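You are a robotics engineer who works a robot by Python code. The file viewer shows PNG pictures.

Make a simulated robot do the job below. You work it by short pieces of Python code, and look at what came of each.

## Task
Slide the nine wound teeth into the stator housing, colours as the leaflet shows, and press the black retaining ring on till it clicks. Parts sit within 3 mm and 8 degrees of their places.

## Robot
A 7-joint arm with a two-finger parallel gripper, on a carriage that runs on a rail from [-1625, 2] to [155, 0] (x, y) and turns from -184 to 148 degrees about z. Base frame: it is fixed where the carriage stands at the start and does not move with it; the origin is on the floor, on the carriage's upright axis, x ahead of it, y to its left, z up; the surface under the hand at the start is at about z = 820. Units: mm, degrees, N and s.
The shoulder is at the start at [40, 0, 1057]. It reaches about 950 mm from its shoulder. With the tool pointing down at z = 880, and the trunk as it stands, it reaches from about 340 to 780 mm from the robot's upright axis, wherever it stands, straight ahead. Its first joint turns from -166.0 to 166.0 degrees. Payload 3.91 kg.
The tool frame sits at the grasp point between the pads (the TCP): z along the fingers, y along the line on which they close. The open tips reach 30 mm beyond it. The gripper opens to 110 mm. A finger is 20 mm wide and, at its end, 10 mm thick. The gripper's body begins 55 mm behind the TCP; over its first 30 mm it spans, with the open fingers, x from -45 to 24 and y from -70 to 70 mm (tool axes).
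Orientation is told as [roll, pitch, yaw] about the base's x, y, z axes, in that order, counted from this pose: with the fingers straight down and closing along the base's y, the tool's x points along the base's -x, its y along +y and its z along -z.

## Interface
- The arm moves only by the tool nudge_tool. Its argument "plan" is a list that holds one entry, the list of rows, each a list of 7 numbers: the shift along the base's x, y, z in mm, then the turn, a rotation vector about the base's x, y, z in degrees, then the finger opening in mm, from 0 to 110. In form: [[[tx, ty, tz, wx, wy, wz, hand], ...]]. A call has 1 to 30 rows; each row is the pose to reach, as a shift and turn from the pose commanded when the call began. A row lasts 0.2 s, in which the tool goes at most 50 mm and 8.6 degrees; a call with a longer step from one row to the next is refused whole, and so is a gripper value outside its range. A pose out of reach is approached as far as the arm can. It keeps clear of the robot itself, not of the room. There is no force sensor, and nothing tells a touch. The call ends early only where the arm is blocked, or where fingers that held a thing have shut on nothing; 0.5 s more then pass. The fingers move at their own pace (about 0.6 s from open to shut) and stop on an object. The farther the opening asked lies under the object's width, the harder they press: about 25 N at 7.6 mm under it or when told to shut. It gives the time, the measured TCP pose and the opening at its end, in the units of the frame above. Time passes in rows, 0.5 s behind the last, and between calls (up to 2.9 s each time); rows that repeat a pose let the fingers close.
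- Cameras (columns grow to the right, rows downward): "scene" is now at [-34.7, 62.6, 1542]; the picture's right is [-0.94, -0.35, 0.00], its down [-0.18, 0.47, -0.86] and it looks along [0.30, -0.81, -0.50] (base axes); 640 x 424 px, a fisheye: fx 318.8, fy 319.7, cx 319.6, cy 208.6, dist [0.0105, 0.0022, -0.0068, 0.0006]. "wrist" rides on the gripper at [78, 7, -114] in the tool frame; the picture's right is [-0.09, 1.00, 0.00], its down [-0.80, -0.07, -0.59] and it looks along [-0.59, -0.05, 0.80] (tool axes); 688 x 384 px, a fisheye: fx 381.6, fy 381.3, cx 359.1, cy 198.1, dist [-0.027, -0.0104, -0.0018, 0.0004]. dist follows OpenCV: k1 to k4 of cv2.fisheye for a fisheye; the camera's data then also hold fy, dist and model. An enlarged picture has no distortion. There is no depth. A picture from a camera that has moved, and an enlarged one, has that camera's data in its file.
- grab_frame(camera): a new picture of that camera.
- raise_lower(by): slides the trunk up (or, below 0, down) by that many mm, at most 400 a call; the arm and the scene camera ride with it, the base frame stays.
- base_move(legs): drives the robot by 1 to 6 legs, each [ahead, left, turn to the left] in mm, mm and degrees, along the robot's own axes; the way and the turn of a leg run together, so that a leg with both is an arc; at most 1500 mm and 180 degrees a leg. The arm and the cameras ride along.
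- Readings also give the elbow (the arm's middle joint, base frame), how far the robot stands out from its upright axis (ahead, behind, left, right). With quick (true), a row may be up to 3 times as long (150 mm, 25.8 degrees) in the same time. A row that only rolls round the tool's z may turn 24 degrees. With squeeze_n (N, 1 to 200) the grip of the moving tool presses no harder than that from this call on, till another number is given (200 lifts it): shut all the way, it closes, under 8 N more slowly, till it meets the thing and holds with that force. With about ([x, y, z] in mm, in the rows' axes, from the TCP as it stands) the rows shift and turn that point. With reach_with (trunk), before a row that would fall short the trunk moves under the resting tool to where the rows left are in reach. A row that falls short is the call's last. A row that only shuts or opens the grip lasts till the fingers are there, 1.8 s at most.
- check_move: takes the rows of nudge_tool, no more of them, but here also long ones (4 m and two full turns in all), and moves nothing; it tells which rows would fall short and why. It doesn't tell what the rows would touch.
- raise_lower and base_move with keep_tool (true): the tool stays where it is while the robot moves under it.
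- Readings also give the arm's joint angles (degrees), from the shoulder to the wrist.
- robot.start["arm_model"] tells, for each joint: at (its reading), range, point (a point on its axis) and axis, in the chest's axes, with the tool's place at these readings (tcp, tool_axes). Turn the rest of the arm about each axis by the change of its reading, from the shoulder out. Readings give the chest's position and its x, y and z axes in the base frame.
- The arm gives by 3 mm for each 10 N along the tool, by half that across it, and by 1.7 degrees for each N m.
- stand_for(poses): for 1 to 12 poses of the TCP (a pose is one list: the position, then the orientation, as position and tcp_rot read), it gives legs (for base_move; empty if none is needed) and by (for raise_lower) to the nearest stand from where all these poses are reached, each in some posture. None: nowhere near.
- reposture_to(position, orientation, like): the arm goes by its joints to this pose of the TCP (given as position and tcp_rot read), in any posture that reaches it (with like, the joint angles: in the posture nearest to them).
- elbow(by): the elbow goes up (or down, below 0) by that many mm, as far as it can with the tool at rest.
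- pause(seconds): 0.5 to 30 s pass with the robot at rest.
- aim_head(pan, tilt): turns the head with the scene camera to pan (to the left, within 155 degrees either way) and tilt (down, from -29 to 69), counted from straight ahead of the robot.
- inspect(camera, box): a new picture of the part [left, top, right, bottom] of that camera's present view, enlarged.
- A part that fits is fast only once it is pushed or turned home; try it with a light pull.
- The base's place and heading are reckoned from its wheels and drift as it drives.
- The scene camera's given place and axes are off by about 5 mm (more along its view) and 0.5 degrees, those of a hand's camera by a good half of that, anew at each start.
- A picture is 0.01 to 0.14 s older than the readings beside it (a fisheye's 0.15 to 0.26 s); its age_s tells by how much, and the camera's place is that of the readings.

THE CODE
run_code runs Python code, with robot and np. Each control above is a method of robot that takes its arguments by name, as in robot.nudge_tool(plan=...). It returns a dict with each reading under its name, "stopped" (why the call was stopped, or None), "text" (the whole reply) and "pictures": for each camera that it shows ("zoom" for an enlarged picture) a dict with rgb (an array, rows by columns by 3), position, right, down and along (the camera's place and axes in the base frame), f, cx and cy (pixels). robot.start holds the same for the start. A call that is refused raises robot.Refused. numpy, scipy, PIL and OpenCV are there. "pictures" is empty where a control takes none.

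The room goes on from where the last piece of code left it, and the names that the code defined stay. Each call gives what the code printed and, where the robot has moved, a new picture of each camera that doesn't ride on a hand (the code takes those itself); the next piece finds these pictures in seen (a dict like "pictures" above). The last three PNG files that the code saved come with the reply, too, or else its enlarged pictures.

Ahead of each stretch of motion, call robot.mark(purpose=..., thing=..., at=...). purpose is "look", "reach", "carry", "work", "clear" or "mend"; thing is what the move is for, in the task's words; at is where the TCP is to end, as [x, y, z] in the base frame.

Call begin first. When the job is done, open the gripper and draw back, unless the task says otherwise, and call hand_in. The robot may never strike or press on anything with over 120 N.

Request:
begin()

```text
The code runs in /workdir/runs/start0.
clock: 0.0
position: [112.8, -419.1, 1157.6]
tcp_rot: [0.1, 0.1, 0.0]
grip_width: 110.1
joint angles: [92.4, 5.1, 13.1, 102.3, -1.2, 72.8, -79.0]
elbow: [43.7, -71.4, 1432.3]
trunk travel left (down, up): [-502.0, 88.0]
robot x, y, heading: [0.7, -0.4, -0.2]
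stands out: [365.0, 1835.0, 220.0, 489.0]
chest position: [0.3, 0.6, 1056.5]
chest axes: [[1.0, 0.0, 0.0], [0.0, 1.0, 0.0], [0.0, 0.0, 1.0]]
head pan, tilt: [-69.4, 30.3]
at 0 s; pictures: scene
```

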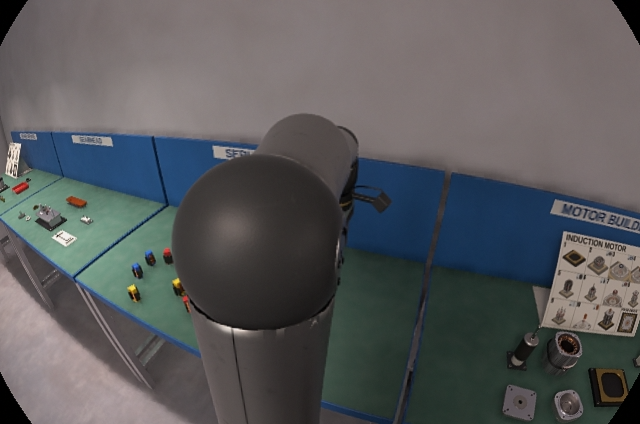

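```python
import json
from PIL import Image
s=robot.start
for k,v in s.items():
    if k!='pictures': print(k, v)
for k,v in s['pictures'].items():
    print(k,{a:b for a,b in v.items() if a!='rgb'})
r=robot.grab_frame(camera='wrist')
p=r['pictures']['wrist']
print({a:b for a,b in p.items() if a!='rgb'})
Image.fromarray(p['rgb']).resize((1376,768),Image.LANCZOS).save('w.png')
```

```text
stopped None
text clock: 0.0
position: [112.8, -419.1, 1157.6]
tcp_rot: [0.1, 0.1, 0.0]
grip_width: 110.1
joint angles: [92.4, 5.1, 13.1, 102.3, -1.2, 72.8, -79.0]
elbow: [43.7, -71.4, 1432.3]
trunk travel left (down, up): [-502.0, 88.0]
robot x, y, heading: [0.7, -0.4, -0.2]
stands out: [365.0, 1835.0, 220.0, 489.0]
chest position: [0.3, 0.6, 1056.5]
chest axes: [[1.0, 0.0, 0.0], [0.0, 1.0, 0.0], [0.0, 0.0, 1.0]]
head pan, tilt: [-69.4, 30.3]
clock 0.0
position [112.8, -419.1, 1157.6]
tcp_rot [0.1, 0.1, 0.0]
grip_width 110.1
joint angles [92.4, 5.1, 13.1, 102.3, -1.2, 72.8, -79.0]
elbow [43.7, -71.4, 1432.3]
trunk travel left (down, up) [-502.0, 88.0]
robot x, y, heading [0.7, -0.4, -0.2]
stands out [365.0, 1835.0, 220.0, 489.0]
chest position [0.3, 0.6, 1056.5]
chest axes [[1.0, 0.0, 0.0], [0.0, 1.0, 0.0], [0.0, 0.0, 1.0]]
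head pan, tilt [-69.4, 30.3]
arm_model {'at': [92.4, 5.08, 13.11, 102.25, -1.21, 72.81, -78.97], 'range': [[-164.0, 164.0], [-84.0, 118.0], [-147.0, 147.0], [2.0, 147.0], [-164.0, 164.0], [-115.0, 115.0], [-172.0, 172.0]], 'point': [[40.0, 0.0, -160.0], [40.0, 0.0, 0.0], [39.6, -10.1, 113.6], [45.6, -70.6, 375.2], [68.0, -189.8, 377.3], [112.7, -419.3, 304.9], [112.7, -419.3, 234.9]], 'axis': [[0.0, 0.0, -1.0], [0.9991, -0.0418, 0.0], [-0.0037, -0.0885, 0.9961], [0.9825, 0.185, 0.0201], [0.1826, -0.9377, -0.2956], [0.9816, 0.1912, -0.0001], [-0.0001, 0.0001, -1.0]], 'slides': [False, False, False, False, False, False, False], 'tcp': [112.7, -419.3, 99.9], 'tool_axes': [[-1.0, 0.0001, 0.0001], [0.0001, 1.0, 0.0001], [-0.0001, 0.0001, -1.0]]}
scene {'position': array([ -34.7,   62.6, 1542. ]), 'right': array([-0.9363, -0.3511,  0.    ]), 'down': array([-0.1769,  0.4719, -0.8637]), 'along': array([ 0.3032, -0.8088, -0.5039]), 'f': 318.8, 'cx': 319.6, 'cy': 208.6, 'fy': 319.7, 'dist': array([ 0.0105,  0.0022, -0.0068,  0.0006]), 'model': 'fisheye', 'age_s': 0.224}
wrist {'position': array([  34.3, -412.2, 1270.7]), 'right': array([ 8.840e-02,  9.961e-01, -3.000e-04]), 'down': array([ 0.8003, -0.0708,  0.5955]), 'along': array([ 0.5932, -0.0529, -0.8034]), 'f': 381.6, 'cx': 359.1, 'cy': 198.1, 'fy': 381.3, 'dist': array([-0.027 , -0.0104, -0.0018,  0.0004]), 'model': 'fisheye', 'age_s': 0.189}
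{'position': array([  34.3, -412.2, 1270.7]), 'right': array([ 8.840e-02,  9.961e-01, -3.000e-04]), 'down': array([ 0.8003, -0.0708,  0.5955]), 'along': array([ 0.5932, -0.0529, -0.8034]), 'f': 381.6, 'cx': 359.1, 'cy': 198.1, 'fy': 381.3, 'dist': array([-0.027 , -0.0104, -0.0018,  0.0004]), 'model': 'fisheye', 'age_s': 0.189}
at 0 s; pictures: w.png
```

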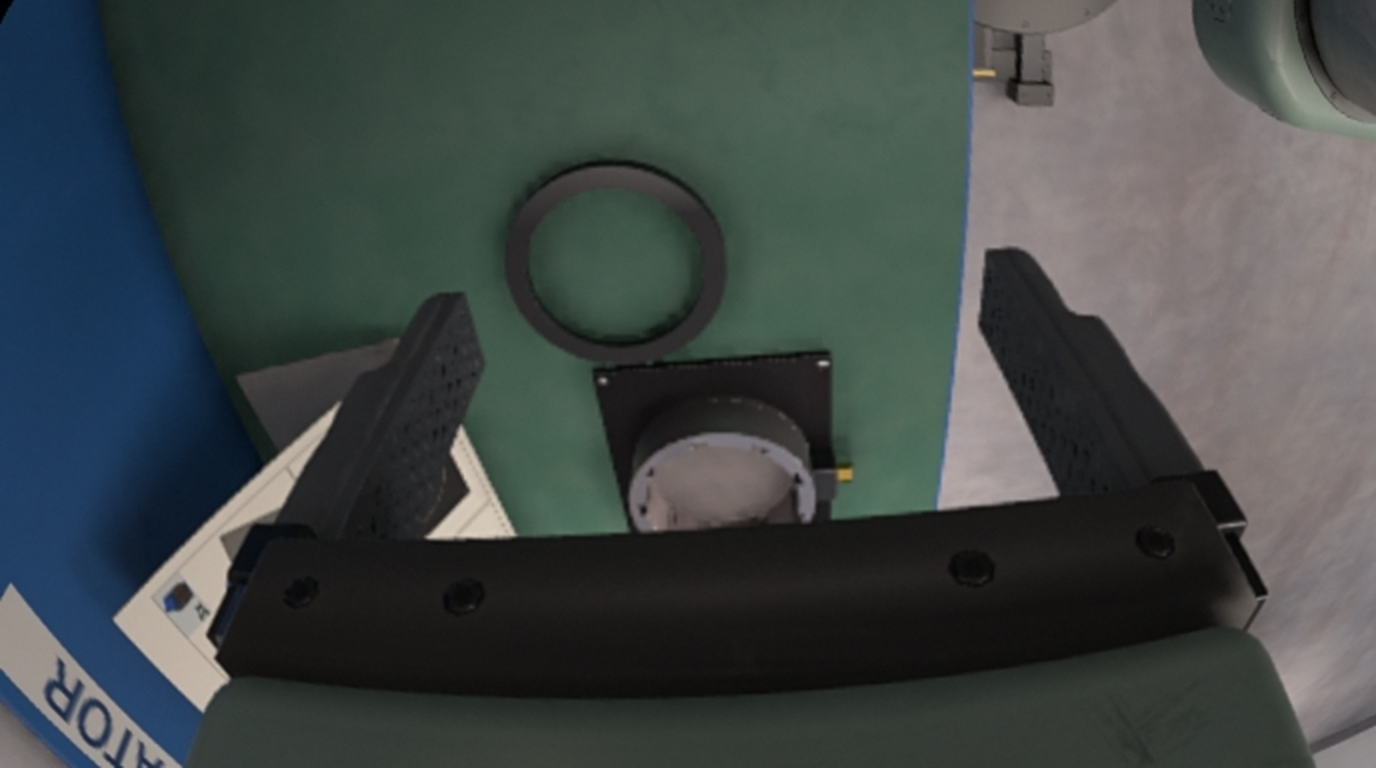

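```python
import cv2
from scipy.spatial.transform import Rotation as Rot
def unproj(p,uv):
    uv=np.atleast_2d(np.array(uv,float))
    fy=p.get('fy',p['f'])
    x=(uv[:,0]-p['cx'])/p['f']; y=(uv[:,1]-p['cy'])/fy
    if p.get('model')=='fisheye':
        k=p['dist']; rd=np.hypot(x,y); th=rd.copy()
        for i in range(20):
            f=th*(1+k[0]*th**2+k[1]*th**4+k[2]*th**6+k[3]*th**8)-rd
            df=1+3*k[0]*th**2+5*k[1]*th**4+7*k[2]*th**6+9*k[3]*th**8
            th-=f/df
        s=np.where(rd>1e-9,np.sin(th)/np.maximum(rd,1e-9),1)
        d=np.stack([x*s,y*s,np.cos(th)],1)
    else:
        d=np.stack([x,y,np.ones_like(x)],1); d/=np.linalg.norm(d,axis=1)[:,None]
    R=np.stack([p['right'],p['down'],p['along']],1)
    return d@R.T
def proj(p,X):
    X=np.atleast_2d(np.array(X,float))
    R=np.stack([p['right'],p['down'],p['along']],1)
    c=(X-p['position'])@R
    fy=p.get('fy',p['f'])
    if p.get('model')=='fisheye':
        k=p['dist']; r=np.hypot(c[:,0],c[:,1]); th=np.arctan2(r,c[:,2])
        rd=th*(1+k[0]*th**2+k[1]*th**4+k[2]*th**6+k[3]*th**8)
        s=rd/np.maximum(r,1e-9)
        return np.stack([p['cx']+p['f']*c[:,0]*s,p['cy']+fy*c[:,1]*s],1)
    return np.stack([p['cx']+p['f']*c[:,0]/c[:,2],p['cy']+fy*c[:,1]/c[:,2]],1)
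def onz(p,uv,z):
    d=unproj(p,uv); t=(z-p['position'][2])/d[:,2]
    return p['position']+d*t[:,None]
def save(p,name,sc=1):
    im=Image.fromarray(p['rgb'])
    if sc!=1: im=im.resize((int(im.width*sc),int(im.height*sc)),Image.LANCZOS)
    im.save(name)
def zoom(cam,box,name=None):
    r=robot.inspect(camera=cam,box=[int(b) for b in box]); z=r['pictures']['zoom']
    if name: save(z,name)
    return z
W0=p
np.set_printoptions(precision=1,suppress=True)
print(onz(W0,[[307,130],[253,130],[362,130]],830))
print(onz(W0,[[298,184],[415,176]],826))
z0=zoom('wrist',[290,160,440,280],'a.png'); print({a:b for a,b in z0.items() if a!='rgb'},z0['rgb'].shape)
z1=zoom('scene',[100,220,220,320],'b.png')
z2=zoom('wrist',[240,60,380,200],'c.png')
S0=s['pictures']['scene']
print(onz(S0,[[134,296],[138,274],[151,262],[168,259],[178,290]],820))
```

```text
[[ 244.7 -498.5  830. ]
 [ 236.2 -570.4  830. ]
 [ 251.6 -427.9  830. ]]
[[ 330.  -526.   826. ]
 [ 331.1 -360.   826. ]]
{'position': array([  34.3, -412.2, 1270.7]), 'right': array([ 0.1,  1. , -0. ]), 'down': array([ 0.8, -0.1,  0.6]), 'along': array([ 0.6, -0.1, -0.8]), 'f': 1696.0, 'cx': 315.8, 'cy': 241.9, 'age_s': 0.189} (688, 688, 3)
[[ 781.4 -329.7  820. ]
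 [ 855.1 -420.3  820. ]
 [ 857.7 -496.6  820. ]
 [ 804.3 -541.6  820. ]
 [ 652.8 -428.9  820. ]]
at 0 s; pictures: a.png, b.png, c.png
```

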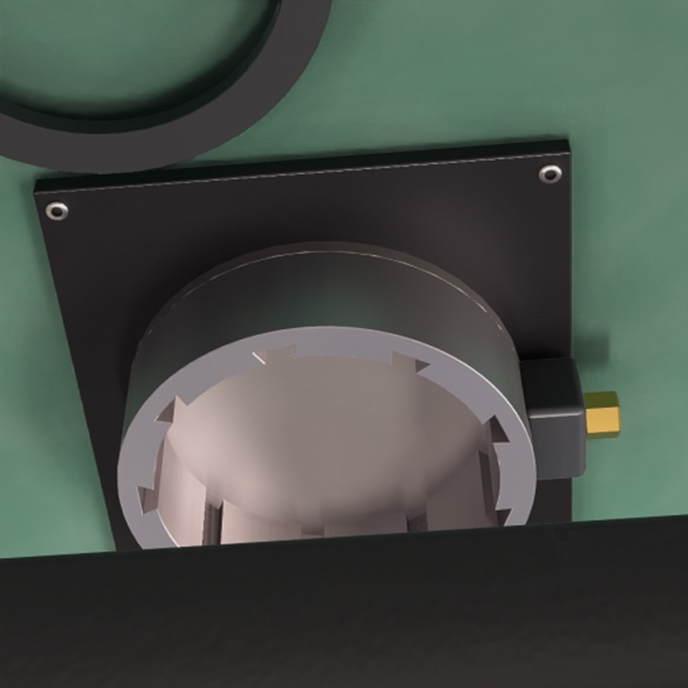

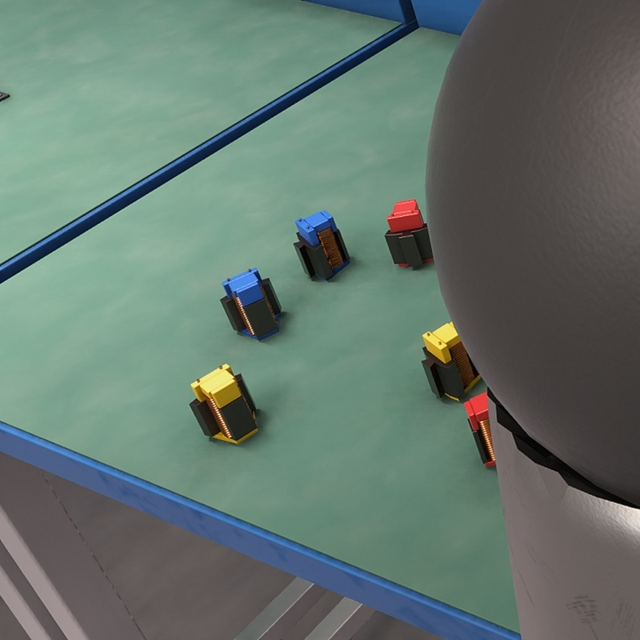

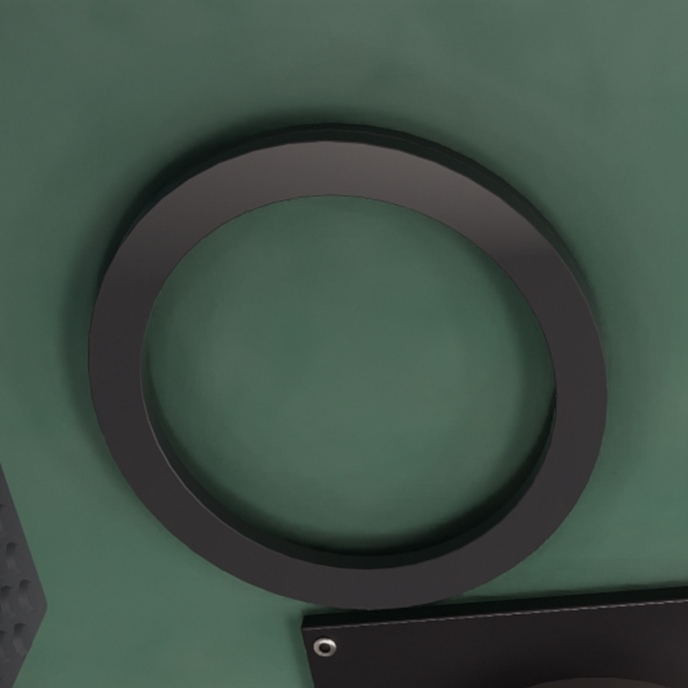

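```python
print(onz(z1,[[230,422],[258,322],[326,262],[412,256],[453,385]],820))
print(onz(z1,[[214,380],[242,282],[314,222],[405,209],[441,335]],880))
for P in [[[830,-470,880,0,0,0]],[[780,-330,880,0,0,0],[410,-440,900,0,0,0]],[[855,-420,880,0,0,0]],[[800,-540,880,0,0,0]]]:
    try:
        r=robot.stand_for(poses=P); print(r['text'])
    except Exception as e: print(e)
z3=zoom('wrist',[40,160,280,384],'a.png')
z4=zoom('scene',[330,150,420,240],'b.png')
```

```text
[[ 769.5 -327.5  820. ]
 [ 844.6 -416.3  820. ]
 [ 853.7 -495.3  820. ]
 [ 786.6 -529.3  820. ]
 [ 635.5 -418.4  820. ]]
[[ 749.2 -320.2  880. ]
 [ 824.  -406.1  880. ]
 [ 833.1 -485.1  880. ]
 [ 772.6 -527.1  880. ]
 [ 626.4 -415.8  880. ]]
legs: None
by: None
legs: [[159.5, -0.2, 0.0]]
by: 0.0
legs: None
by: None
legs: None
by: None
at 0 s; pictures: scene, a.png, b.png
```

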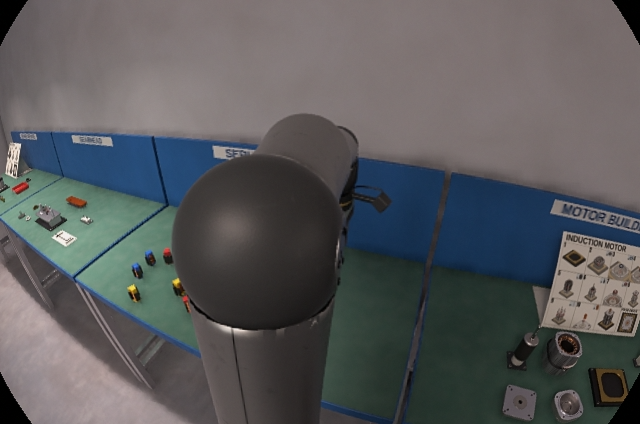

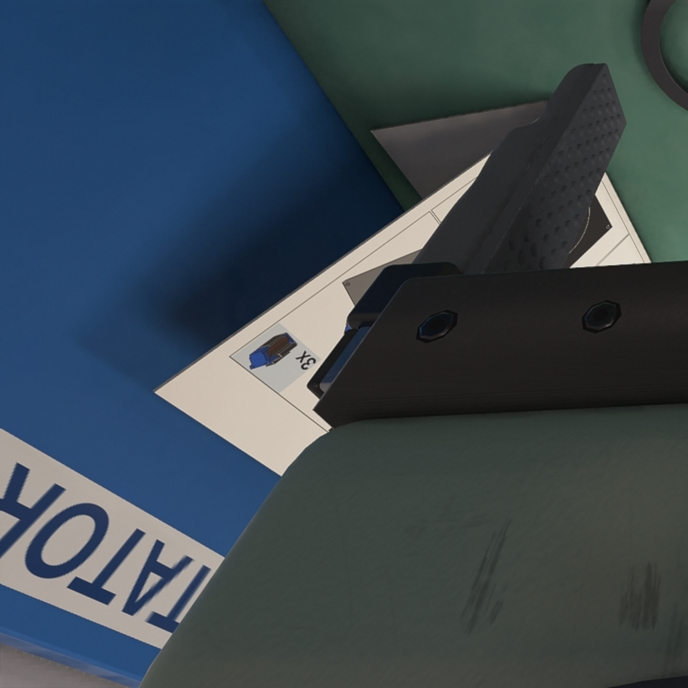

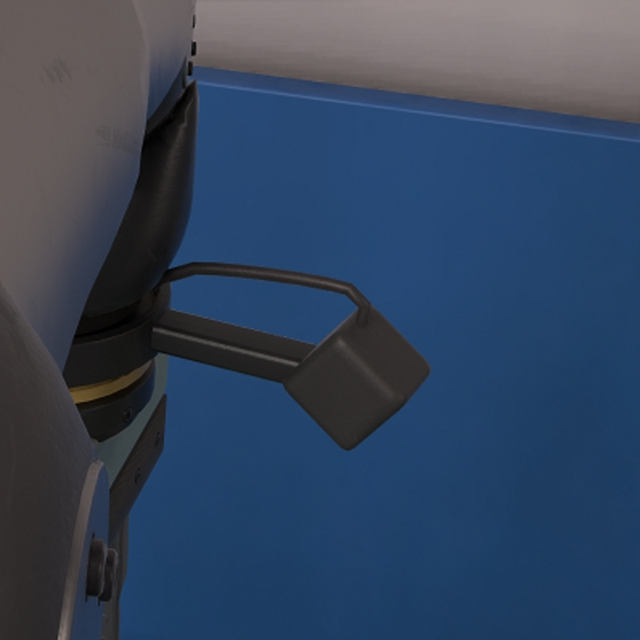

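```python
robot.mark(purpose='reach',thing='wound teeth',at=[-62,-376,1158])
r=robot.base_move(legs=[[155,0,0],[0,0,-45]])
print(r['text'])
robot.mark(purpose='look',thing='leaflet, stator housing and wound teeth',at=list(r['position']))
r=robot.aim_head(pan=-10,tilt=42)
print(r['text'])
S1=robot.grab_frame(camera='scene')['pictures']['scene']
print({a:b for a,b in S1.items() if a!='rgb'})
save(S1,'a.png',2)
```

```text
clock: 3.5
position: [-68.2, -373.5, 1156.9]
tcp_rot: [0.0, 0.1, -45.3]
grip_width: 110.1
joint angles: [92.4, 5.1, 13.1, 102.2, -1.2, 72.8, -79.0]
elbow: [132.8, -81.1, 1431.1]
trunk travel left (down, up): [-502.0, 88.0]
robot x, y, heading: [149.5, 3.7, -45.3]
stands out: [234.0, 1480.0, 234.0, 1496.0]
chest position: [151.8, -0.3, 1058.0]
chest axes: [[0.7019, -0.7123, 0.0], [0.7123, 0.7019, 0.0], [0.0, 0.0, 1.0]]
head pan, tilt: [-69.4, 30.3]
clock: 5.2
position: [-68.3, -373.5, 1156.9]
tcp_rot: [0.0, 0.1, -45.3]
grip_width: 110.1
joint angles: [92.4, 5.1, 13.1, 102.3, -1.2, 72.8, -79.0]
elbow: [132.8, -81.1, 1431.1]
trunk travel left (down, up): [-502.0, 88.0]
robot x, y, heading: [149.5, 3.7, -45.3]
stands out: [234.0, 1479.0, 243.0, 1496.0]
chest position: [151.8, -0.4, 1058.0]
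chest axes: [[0.7017, -0.7125, 0.0], [0.7125, 0.7017, 0.0], [0.0, 0.0, 1.0]]
head pan, tilt: [-9.9, 42.0]
{'position': array([ 260.2,   82.3, 1523.5]), 'right': array([-0.8, -0.6,  0. ]), 'down': array([-0.4,  0.6, -0.7]), 'along': array([ 0.4, -0.6, -0.7]), 'f': 318.8, 'cx': 319.6, 'cy': 208.6, 'fy': 319.7, 'dist': array([ 0.,  0., -0.,  0.]), 'model': 'fisheye', 'age_s': 0.237}
at 5 s; pictures: scene, a.png
```

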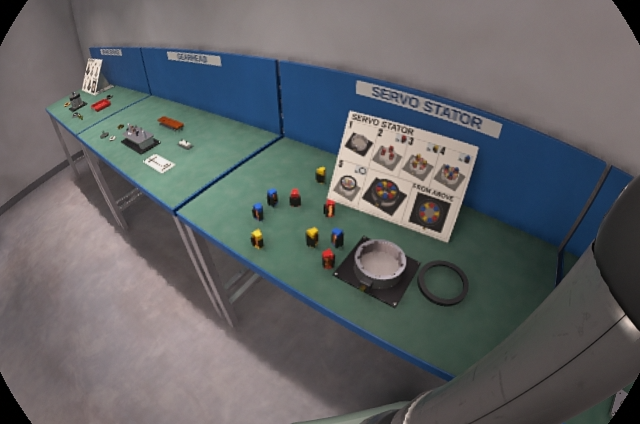

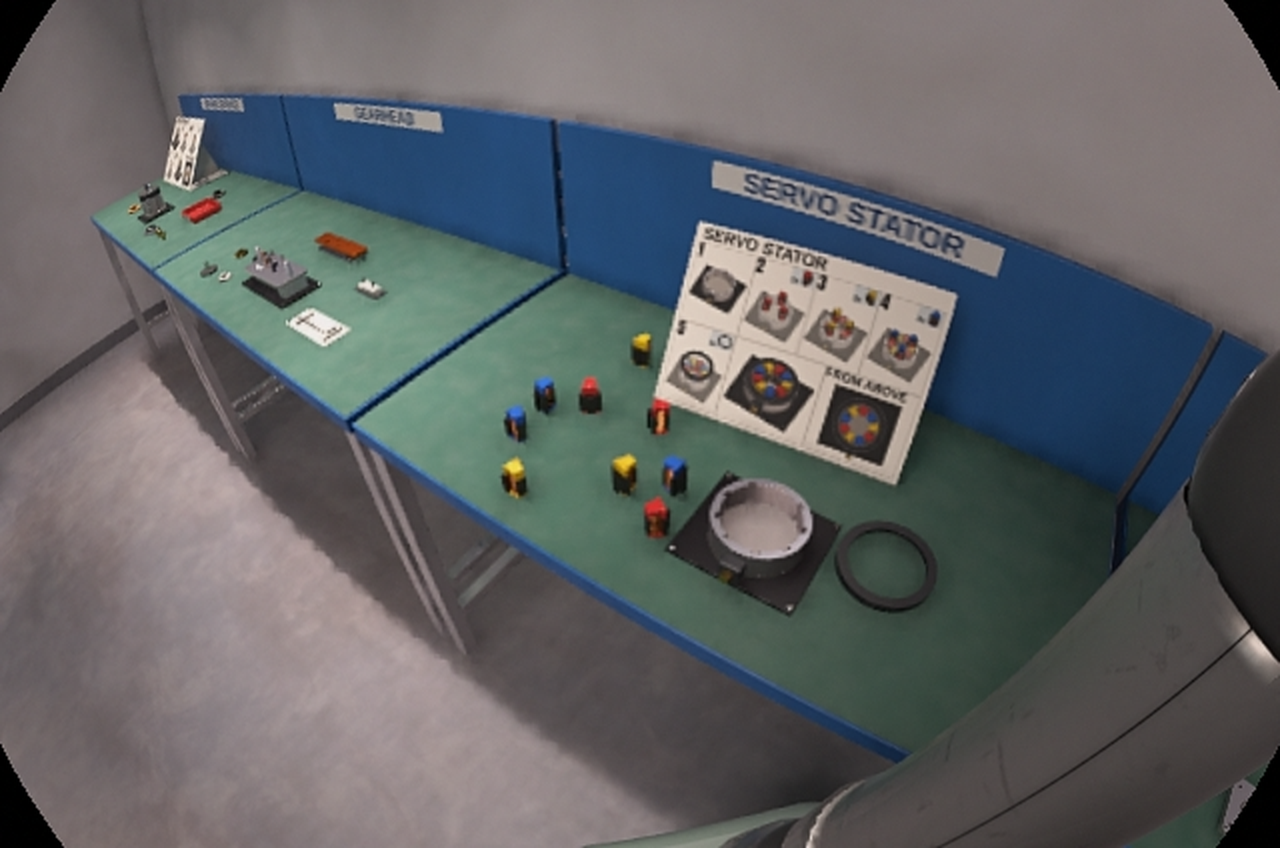

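```python
ZL=zoom('scene',[322,98,482,258],'a.png')
ZL2=zoom('scene',[398,178,462,242],'b.png')
ZL3=zoom('scene',[355,160,415,220],'c.png')
```

```text
at 5 s; pictures: a.png, b.png, c.png
```

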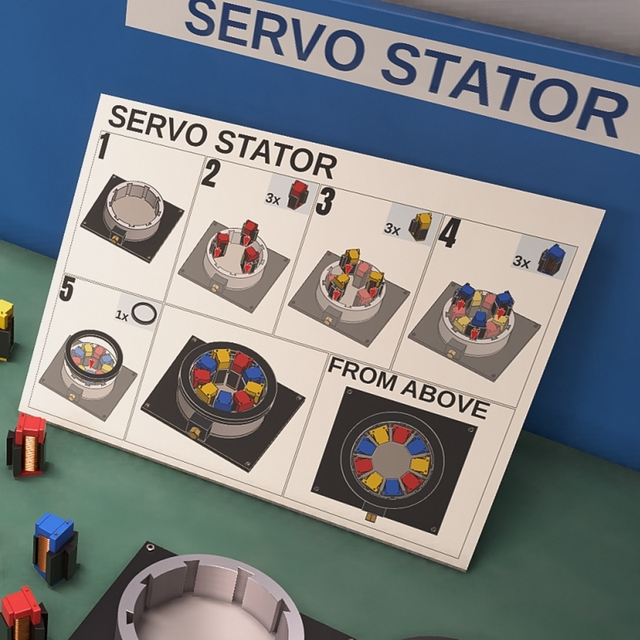

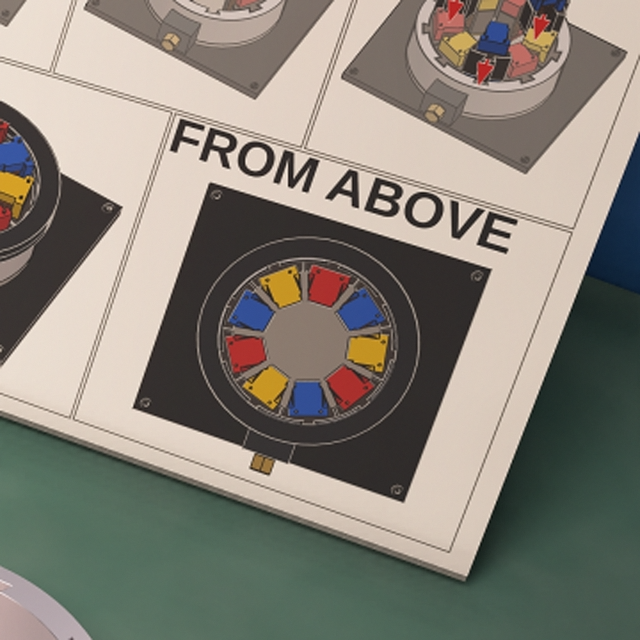

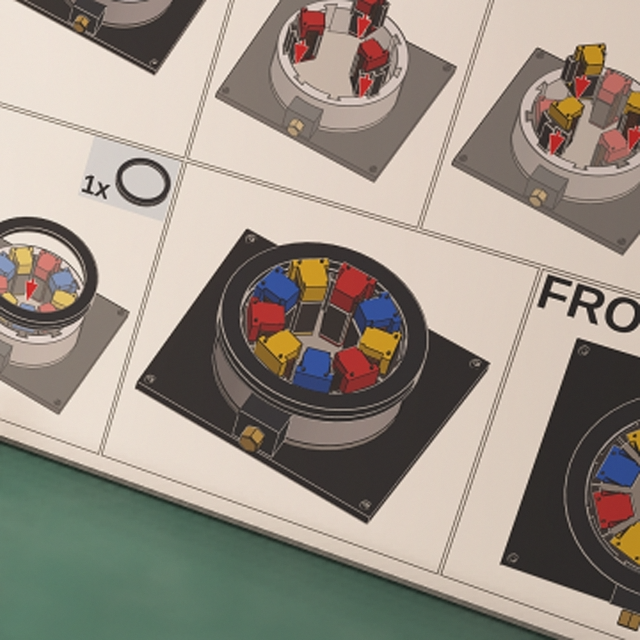

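```python
_=zoom('scene',[340,112,412,184],'a.png')
_=zoom('scene',[398,130,478,210],'b.png')
_=zoom('scene',[322,152,378,208],'c.png')
```

```text
at 5 s; pictures: a.png, b.png, c.png
```

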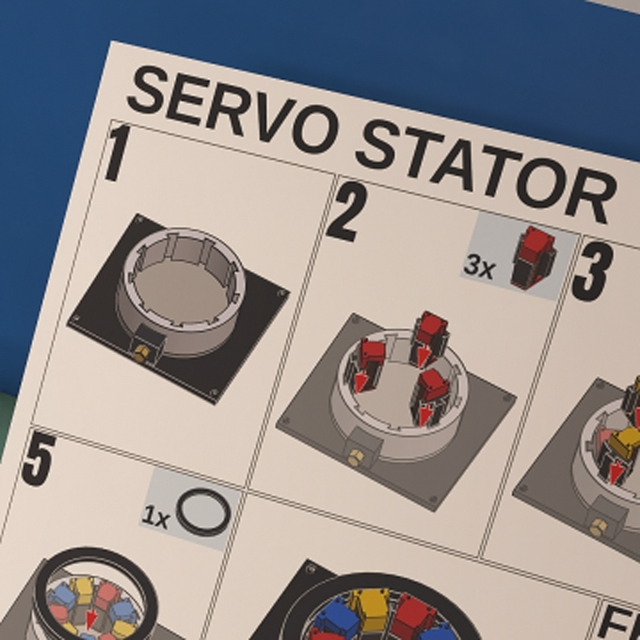

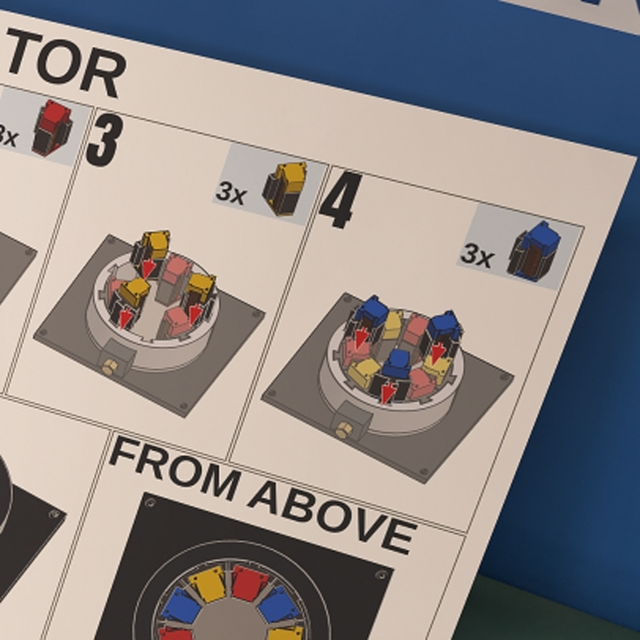

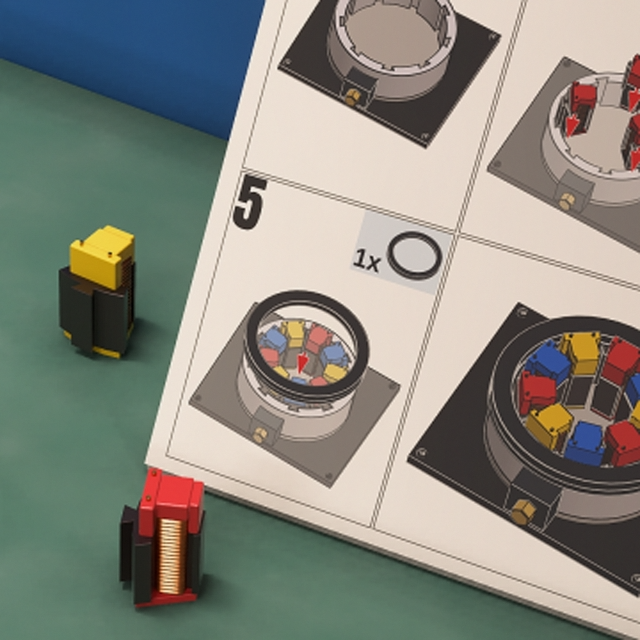

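```python
ZH=zoom('scene',[330,222,426,318],'a.png')
ZT1=zoom('scene',[240,175,320,255],'b.png')
ZT2=zoom('scene',[270,162,380,272],'c.png')
```

```text
at 5 s; pictures: a.png, b.png, c.png
```

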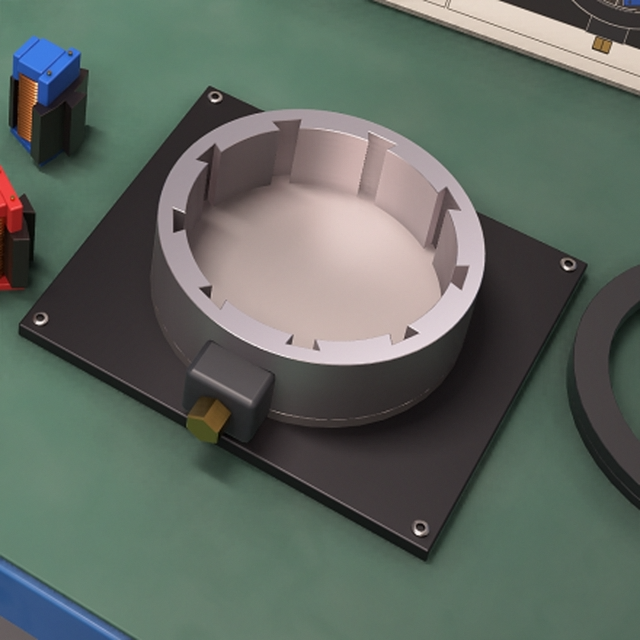

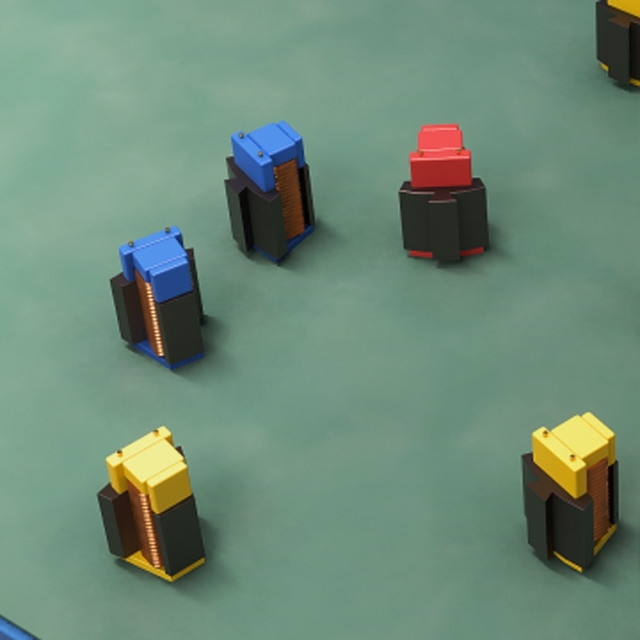

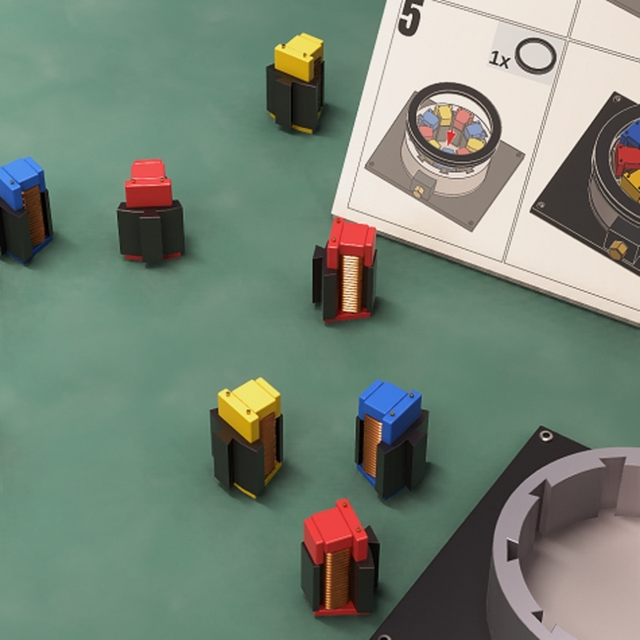

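```python
def tri(obs):
    A=np.zeros((3,3));b=np.zeros(3)
    for p,uv in obs:
        d=unproj(p,uv)[0];M=np.eye(3)-np.outer(d,d);A+=M;b+=M@p['position']
    X=np.linalg.solve(A,b)
    res=[np.linalg.norm(np.cross(X-p['position'],unproj(p,uv)[0])) for p,uv in obs]
    return X,np.round(res,2)
print(onz(ZH,[[215,96],[568,263],[420,527],[41,318]],827))
print(onz(ZH,[[209,86],[587,262],[427,553],[19,326]],826))
print(tri([(ZH,[568,263]),(z0,[57,211])]),tri([(ZH,[420,527]),(z0,[550,174])]))
rim=[[153,222],[170,163],[240,117],[305,109],[380,122],[450,165],[487,245],[470,305],[410,353],[330,365],[250,349],[180,298]]
def circfit(P):
    A=np.c_[2*P[:,0],2*P[:,1],np.ones(len(P))];c=np.linalg.lstsq(A,(P[:,:2]**2).sum(1),rcond=None)[0]
    r=np.sqrt(c[2]+c[0]**2+c[1]**2);return c[:2],r,np.std(np.linalg.norm(P[:,:2]-c[:2],axis=1))
rim0=[[118,470],[140,408],[200,355],[330,326],[450,355],[515,410],[536,475]]
for z in (860,865,870,875,880):
    print(z,circfit(onz(ZH,rim,z)),circfit(onz(z0,rim0,z)))
ZL4=zoom('scene',[408,192,452,236],'b.png')
src=proj(ZL4,ZL2['position']+1000*unproj(ZL2,[[216,194],[477,275],[397,490],[145,402]]))
sc=7
dst=np.array([[-77,-77],[77,-77],[77,77],[-77,77]])*sc+600
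H=cv2.getPerspectiveTransform(src.astype('f4'),dst.astype('f4'))
Image.fromarray(cv2.warpPerspective(ZL4['rgb'],H,(1200,1200),flags=cv2.INTER_CUBIC)).save('a.png')
```

```text
[[ 515.4 -524.9  827. ]
 [ 337.3 -525.1  827. ]
 [ 337.2 -366.4  827. ]
 [ 514.7 -366.4  827. ]]
[[ 521.4 -529.9  826. ]
 [ 330.7 -531.3  826. ]
 [ 330.4 -358.1  826. ]
 [ 520.7 -358.   826. ]]
(array([ 337.4, -521. ,  832.7]), array([0.9, 0.9])) (array([ 337.8, -365. ,  830.9]), array([1.3, 1.3]))
860 (array([ 429.3, -452.7]), np.float64(71.2505333970138), np.float64(1.1989634785272667)) (array([ 440.5, -444.8]), np.float64(70.44352837717342), np.float64(0.2310096431038038))
865 (array([ 428. , -448.7]), np.float64(70.71360398181697), np.float64(1.189928335508997)) (array([ 435.5, -444.4]), np.float64(69.58592515855214), np.float64(0.2281972539742307))
870 (array([ 426.7, -444.6]), np.float64(70.17667456661565), np.float64(1.1808931924907122)) (array([ 430.6, -444. ]), np.float64(68.7283219399359), np.float64(0.22538486484466988))
875 (array([ 425.5, -440.6]), np.float64(69.6397451514147), np.float64(1.171858049472442)) (array([ 425.6, -443.6]), np.float64(67.87071872131826), np.float64(0.22257247571508623))
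880 (array([ 424.2, -436.6]), np.float64(69.10281573621565), np.float64(1.162822906454158)) (array([ 420.7, -443.2]), np.float64(67.01311550269891), np.float64(0.21976008658550636))
at 5 s; pictures: b.png, a.png
```

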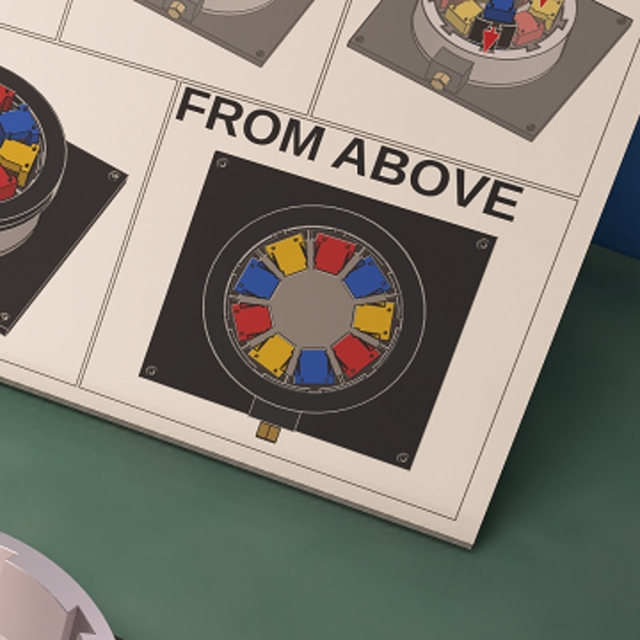

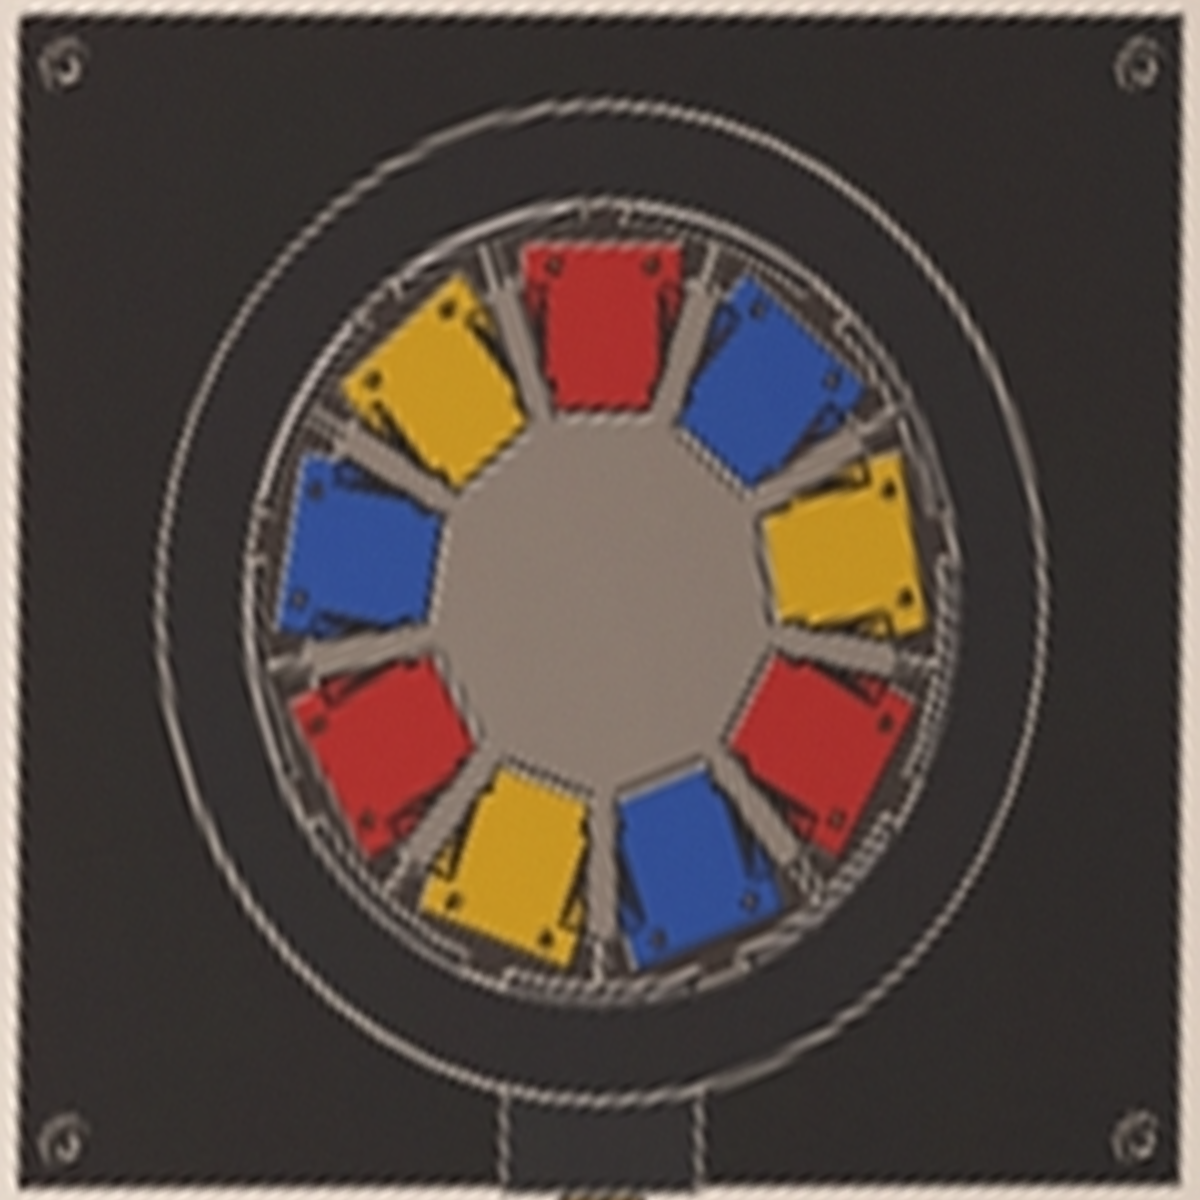

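```python
sc=8
dst=np.array([[-88,-78],[88,-78],[88,78],[-88,78]])*sc+600
H=cv2.getPerspectiveTransform(src.astype('f4'),dst.astype('f4'))
im=cv2.warpPerspective(ZL4['rgb'],H,(1200,1200),flags=cv2.INTER_CUBIC)
# average of the 9 sectors
acc=np.zeros((1200,1200))
g=im.astype('f4').max(2)
acc3=np.zeros((1200,1200,3))
for k in range(9):
    M=cv2.getRotationMatrix2D((602,602),40*k,1)
    acc3+=cv2.warpAffine(im.astype('f4'),M,(1200,1200),flags=cv2.INTER_CUBIC)/9
crop=np.clip(acc3[602-8*75:602-8*15,602-8*30:602+8*30]*1.5,0,255).astype('u1')
crop=cv2.resize(crop,None,fx=2,fy=2,interpolation=cv2.INTER_CUBIC)
for i in range(0,61,5):
    cv2.line(crop,(0,i*16),(20,i*16),(255,255,255));cv2.putText(crop,str(75-i),(22,i*16+4),0,0.4,(255,255,255))
    cv2.line(crop,(i*16,940),(i*16,960),(255,255,255));cv2.putText(crop,str(i-30),(i*16-8,935),0,0.4,(255,255,255))
Image.fromarray(crop).save('a.png')
cent={'R1':(328,259),'R2':(329,208),'R3':(295,197),'Y1':(312,237),'Y2':(257,238),'Y3':(321,175),'B1':(337,238),'B2':(258,212),'B3':(272,197)}
ZS={}
tiles=[]
for k,(u,v) in cent.items():
    z=zoom('scene',[u-16,v-16,u+16,v+16]); ZS[k]=z
    print(k,z['f'],z['cx'],z['cy'],z['rgb'].shape)
save(ZS['R1'],'b.png');save(ZS['R2'],'c.png')
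```

```text
R1 2387.5 255.8 -61.0 (640, 640, 3)
R2 2387.5 248.9 324.6 (640, 640, 3)
R3 2387.5 504.9 407.3 (640, 640, 3)
Y1 2387.5 377.4 106.5 (640, 640, 3)
Y2 2387.5 798.2 95.3 (640, 640, 3)
Y3 2387.5 309.2 572.1 (640, 640, 3)
B1 2387.5 188.1 98.5 (640, 640, 3)
B2 2387.5 788.1 293.7 (640, 640, 3)
B3 2387.5 680.4 407.8 (640, 640, 3)
at 5 s; pictures: a.png, b.png, c.png
```

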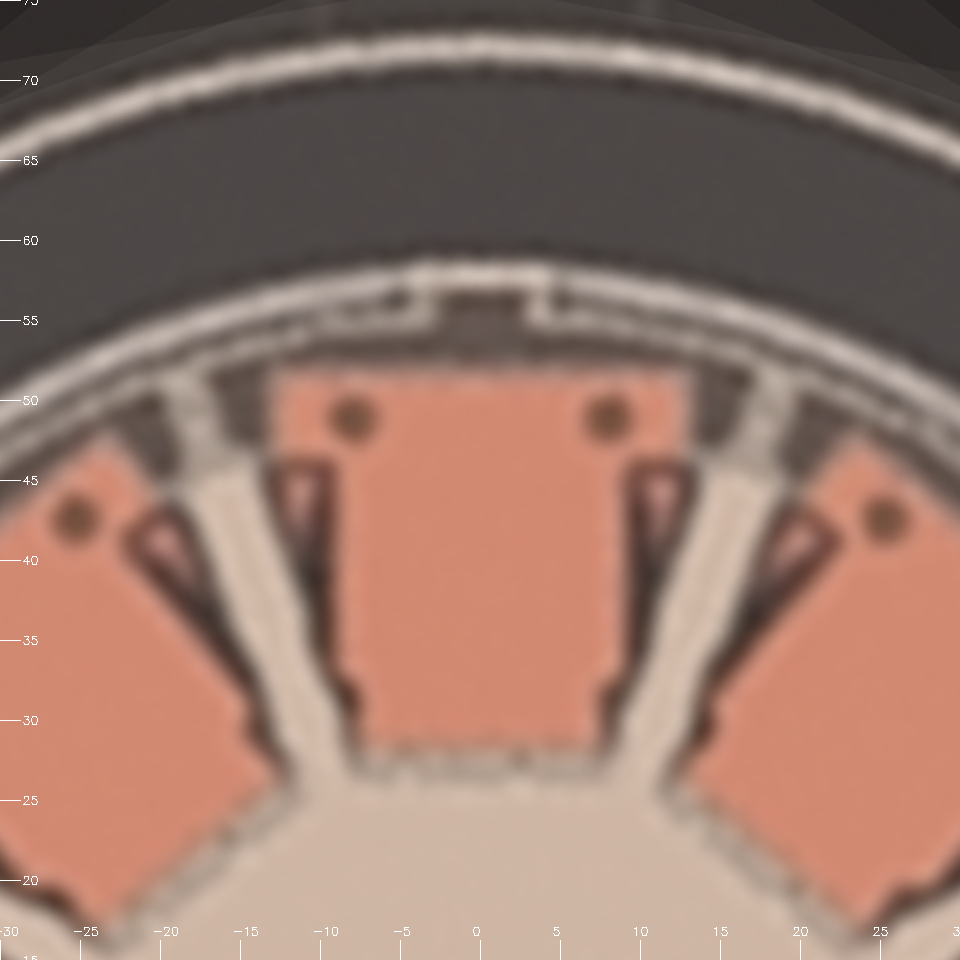

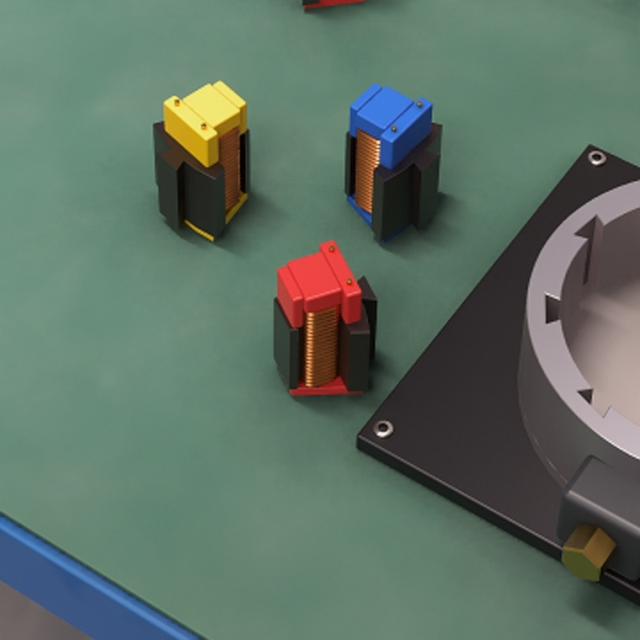

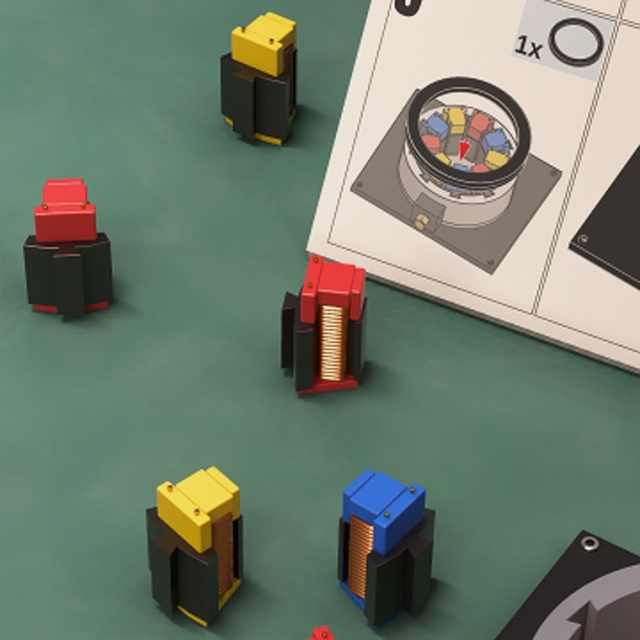

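```python
def rect(p,c,z,half,sc):
    n=int(2*half*sc)
    xs=c[0]+(np.arange(n)-n/2)/sc; ys=c[1]-(np.arange(n)-n/2)/sc
    X,Y=np.meshgrid(xs,ys)
    uv=proj(p,np.c_[X.ravel(),Y.ravel(),np.full(X.size,z)]).reshape(n,n,2).astype('f4')
    return cv2.remap(p['rgb'],uv[...,0],uv[...,1],cv2.INTER_CUBIC)
ZH2=zoom('scene',[350,232,412,294])
a=rect(ZH2,(426,-443),872,75,5); b=rect(z0,(426,-443),874.5,75,5)
Image.fromarray(np.hstack([a,b])).save('a.png')
def crop(p,c,h,sc):
    u,v=int(c[0]),int(c[1])
    M=np.array([[sc,0,-(u-h)*sc],[0,sc,-(v-h)*sc]],float)
    q=dict(p); q['rgb']=cv2.warpAffine(p['rgb'],M,(int(2*h*sc),int(2*h*sc)),flags=cv2.INTER_CUBIC)
    q['f']=p['f']*sc; q['cx']=(p['cx']-(u-h))*sc; q['cy']=(p['cy']-(v-h))*sc
    if 'fy' in p: q['fy']=p['fy']*sc
    return q
CS={k:crop(z,(322,322),90,2.5) for k,z in ZS.items()}
ks=list(CS)
Image.fromarray(np.vstack([np.hstack([CS[k]['rgb'] for k in ks[i:i+3]]) for i in (0,3,6)])).save('b.png')
```

```text
at 5 s; pictures: a.png, b.png
```

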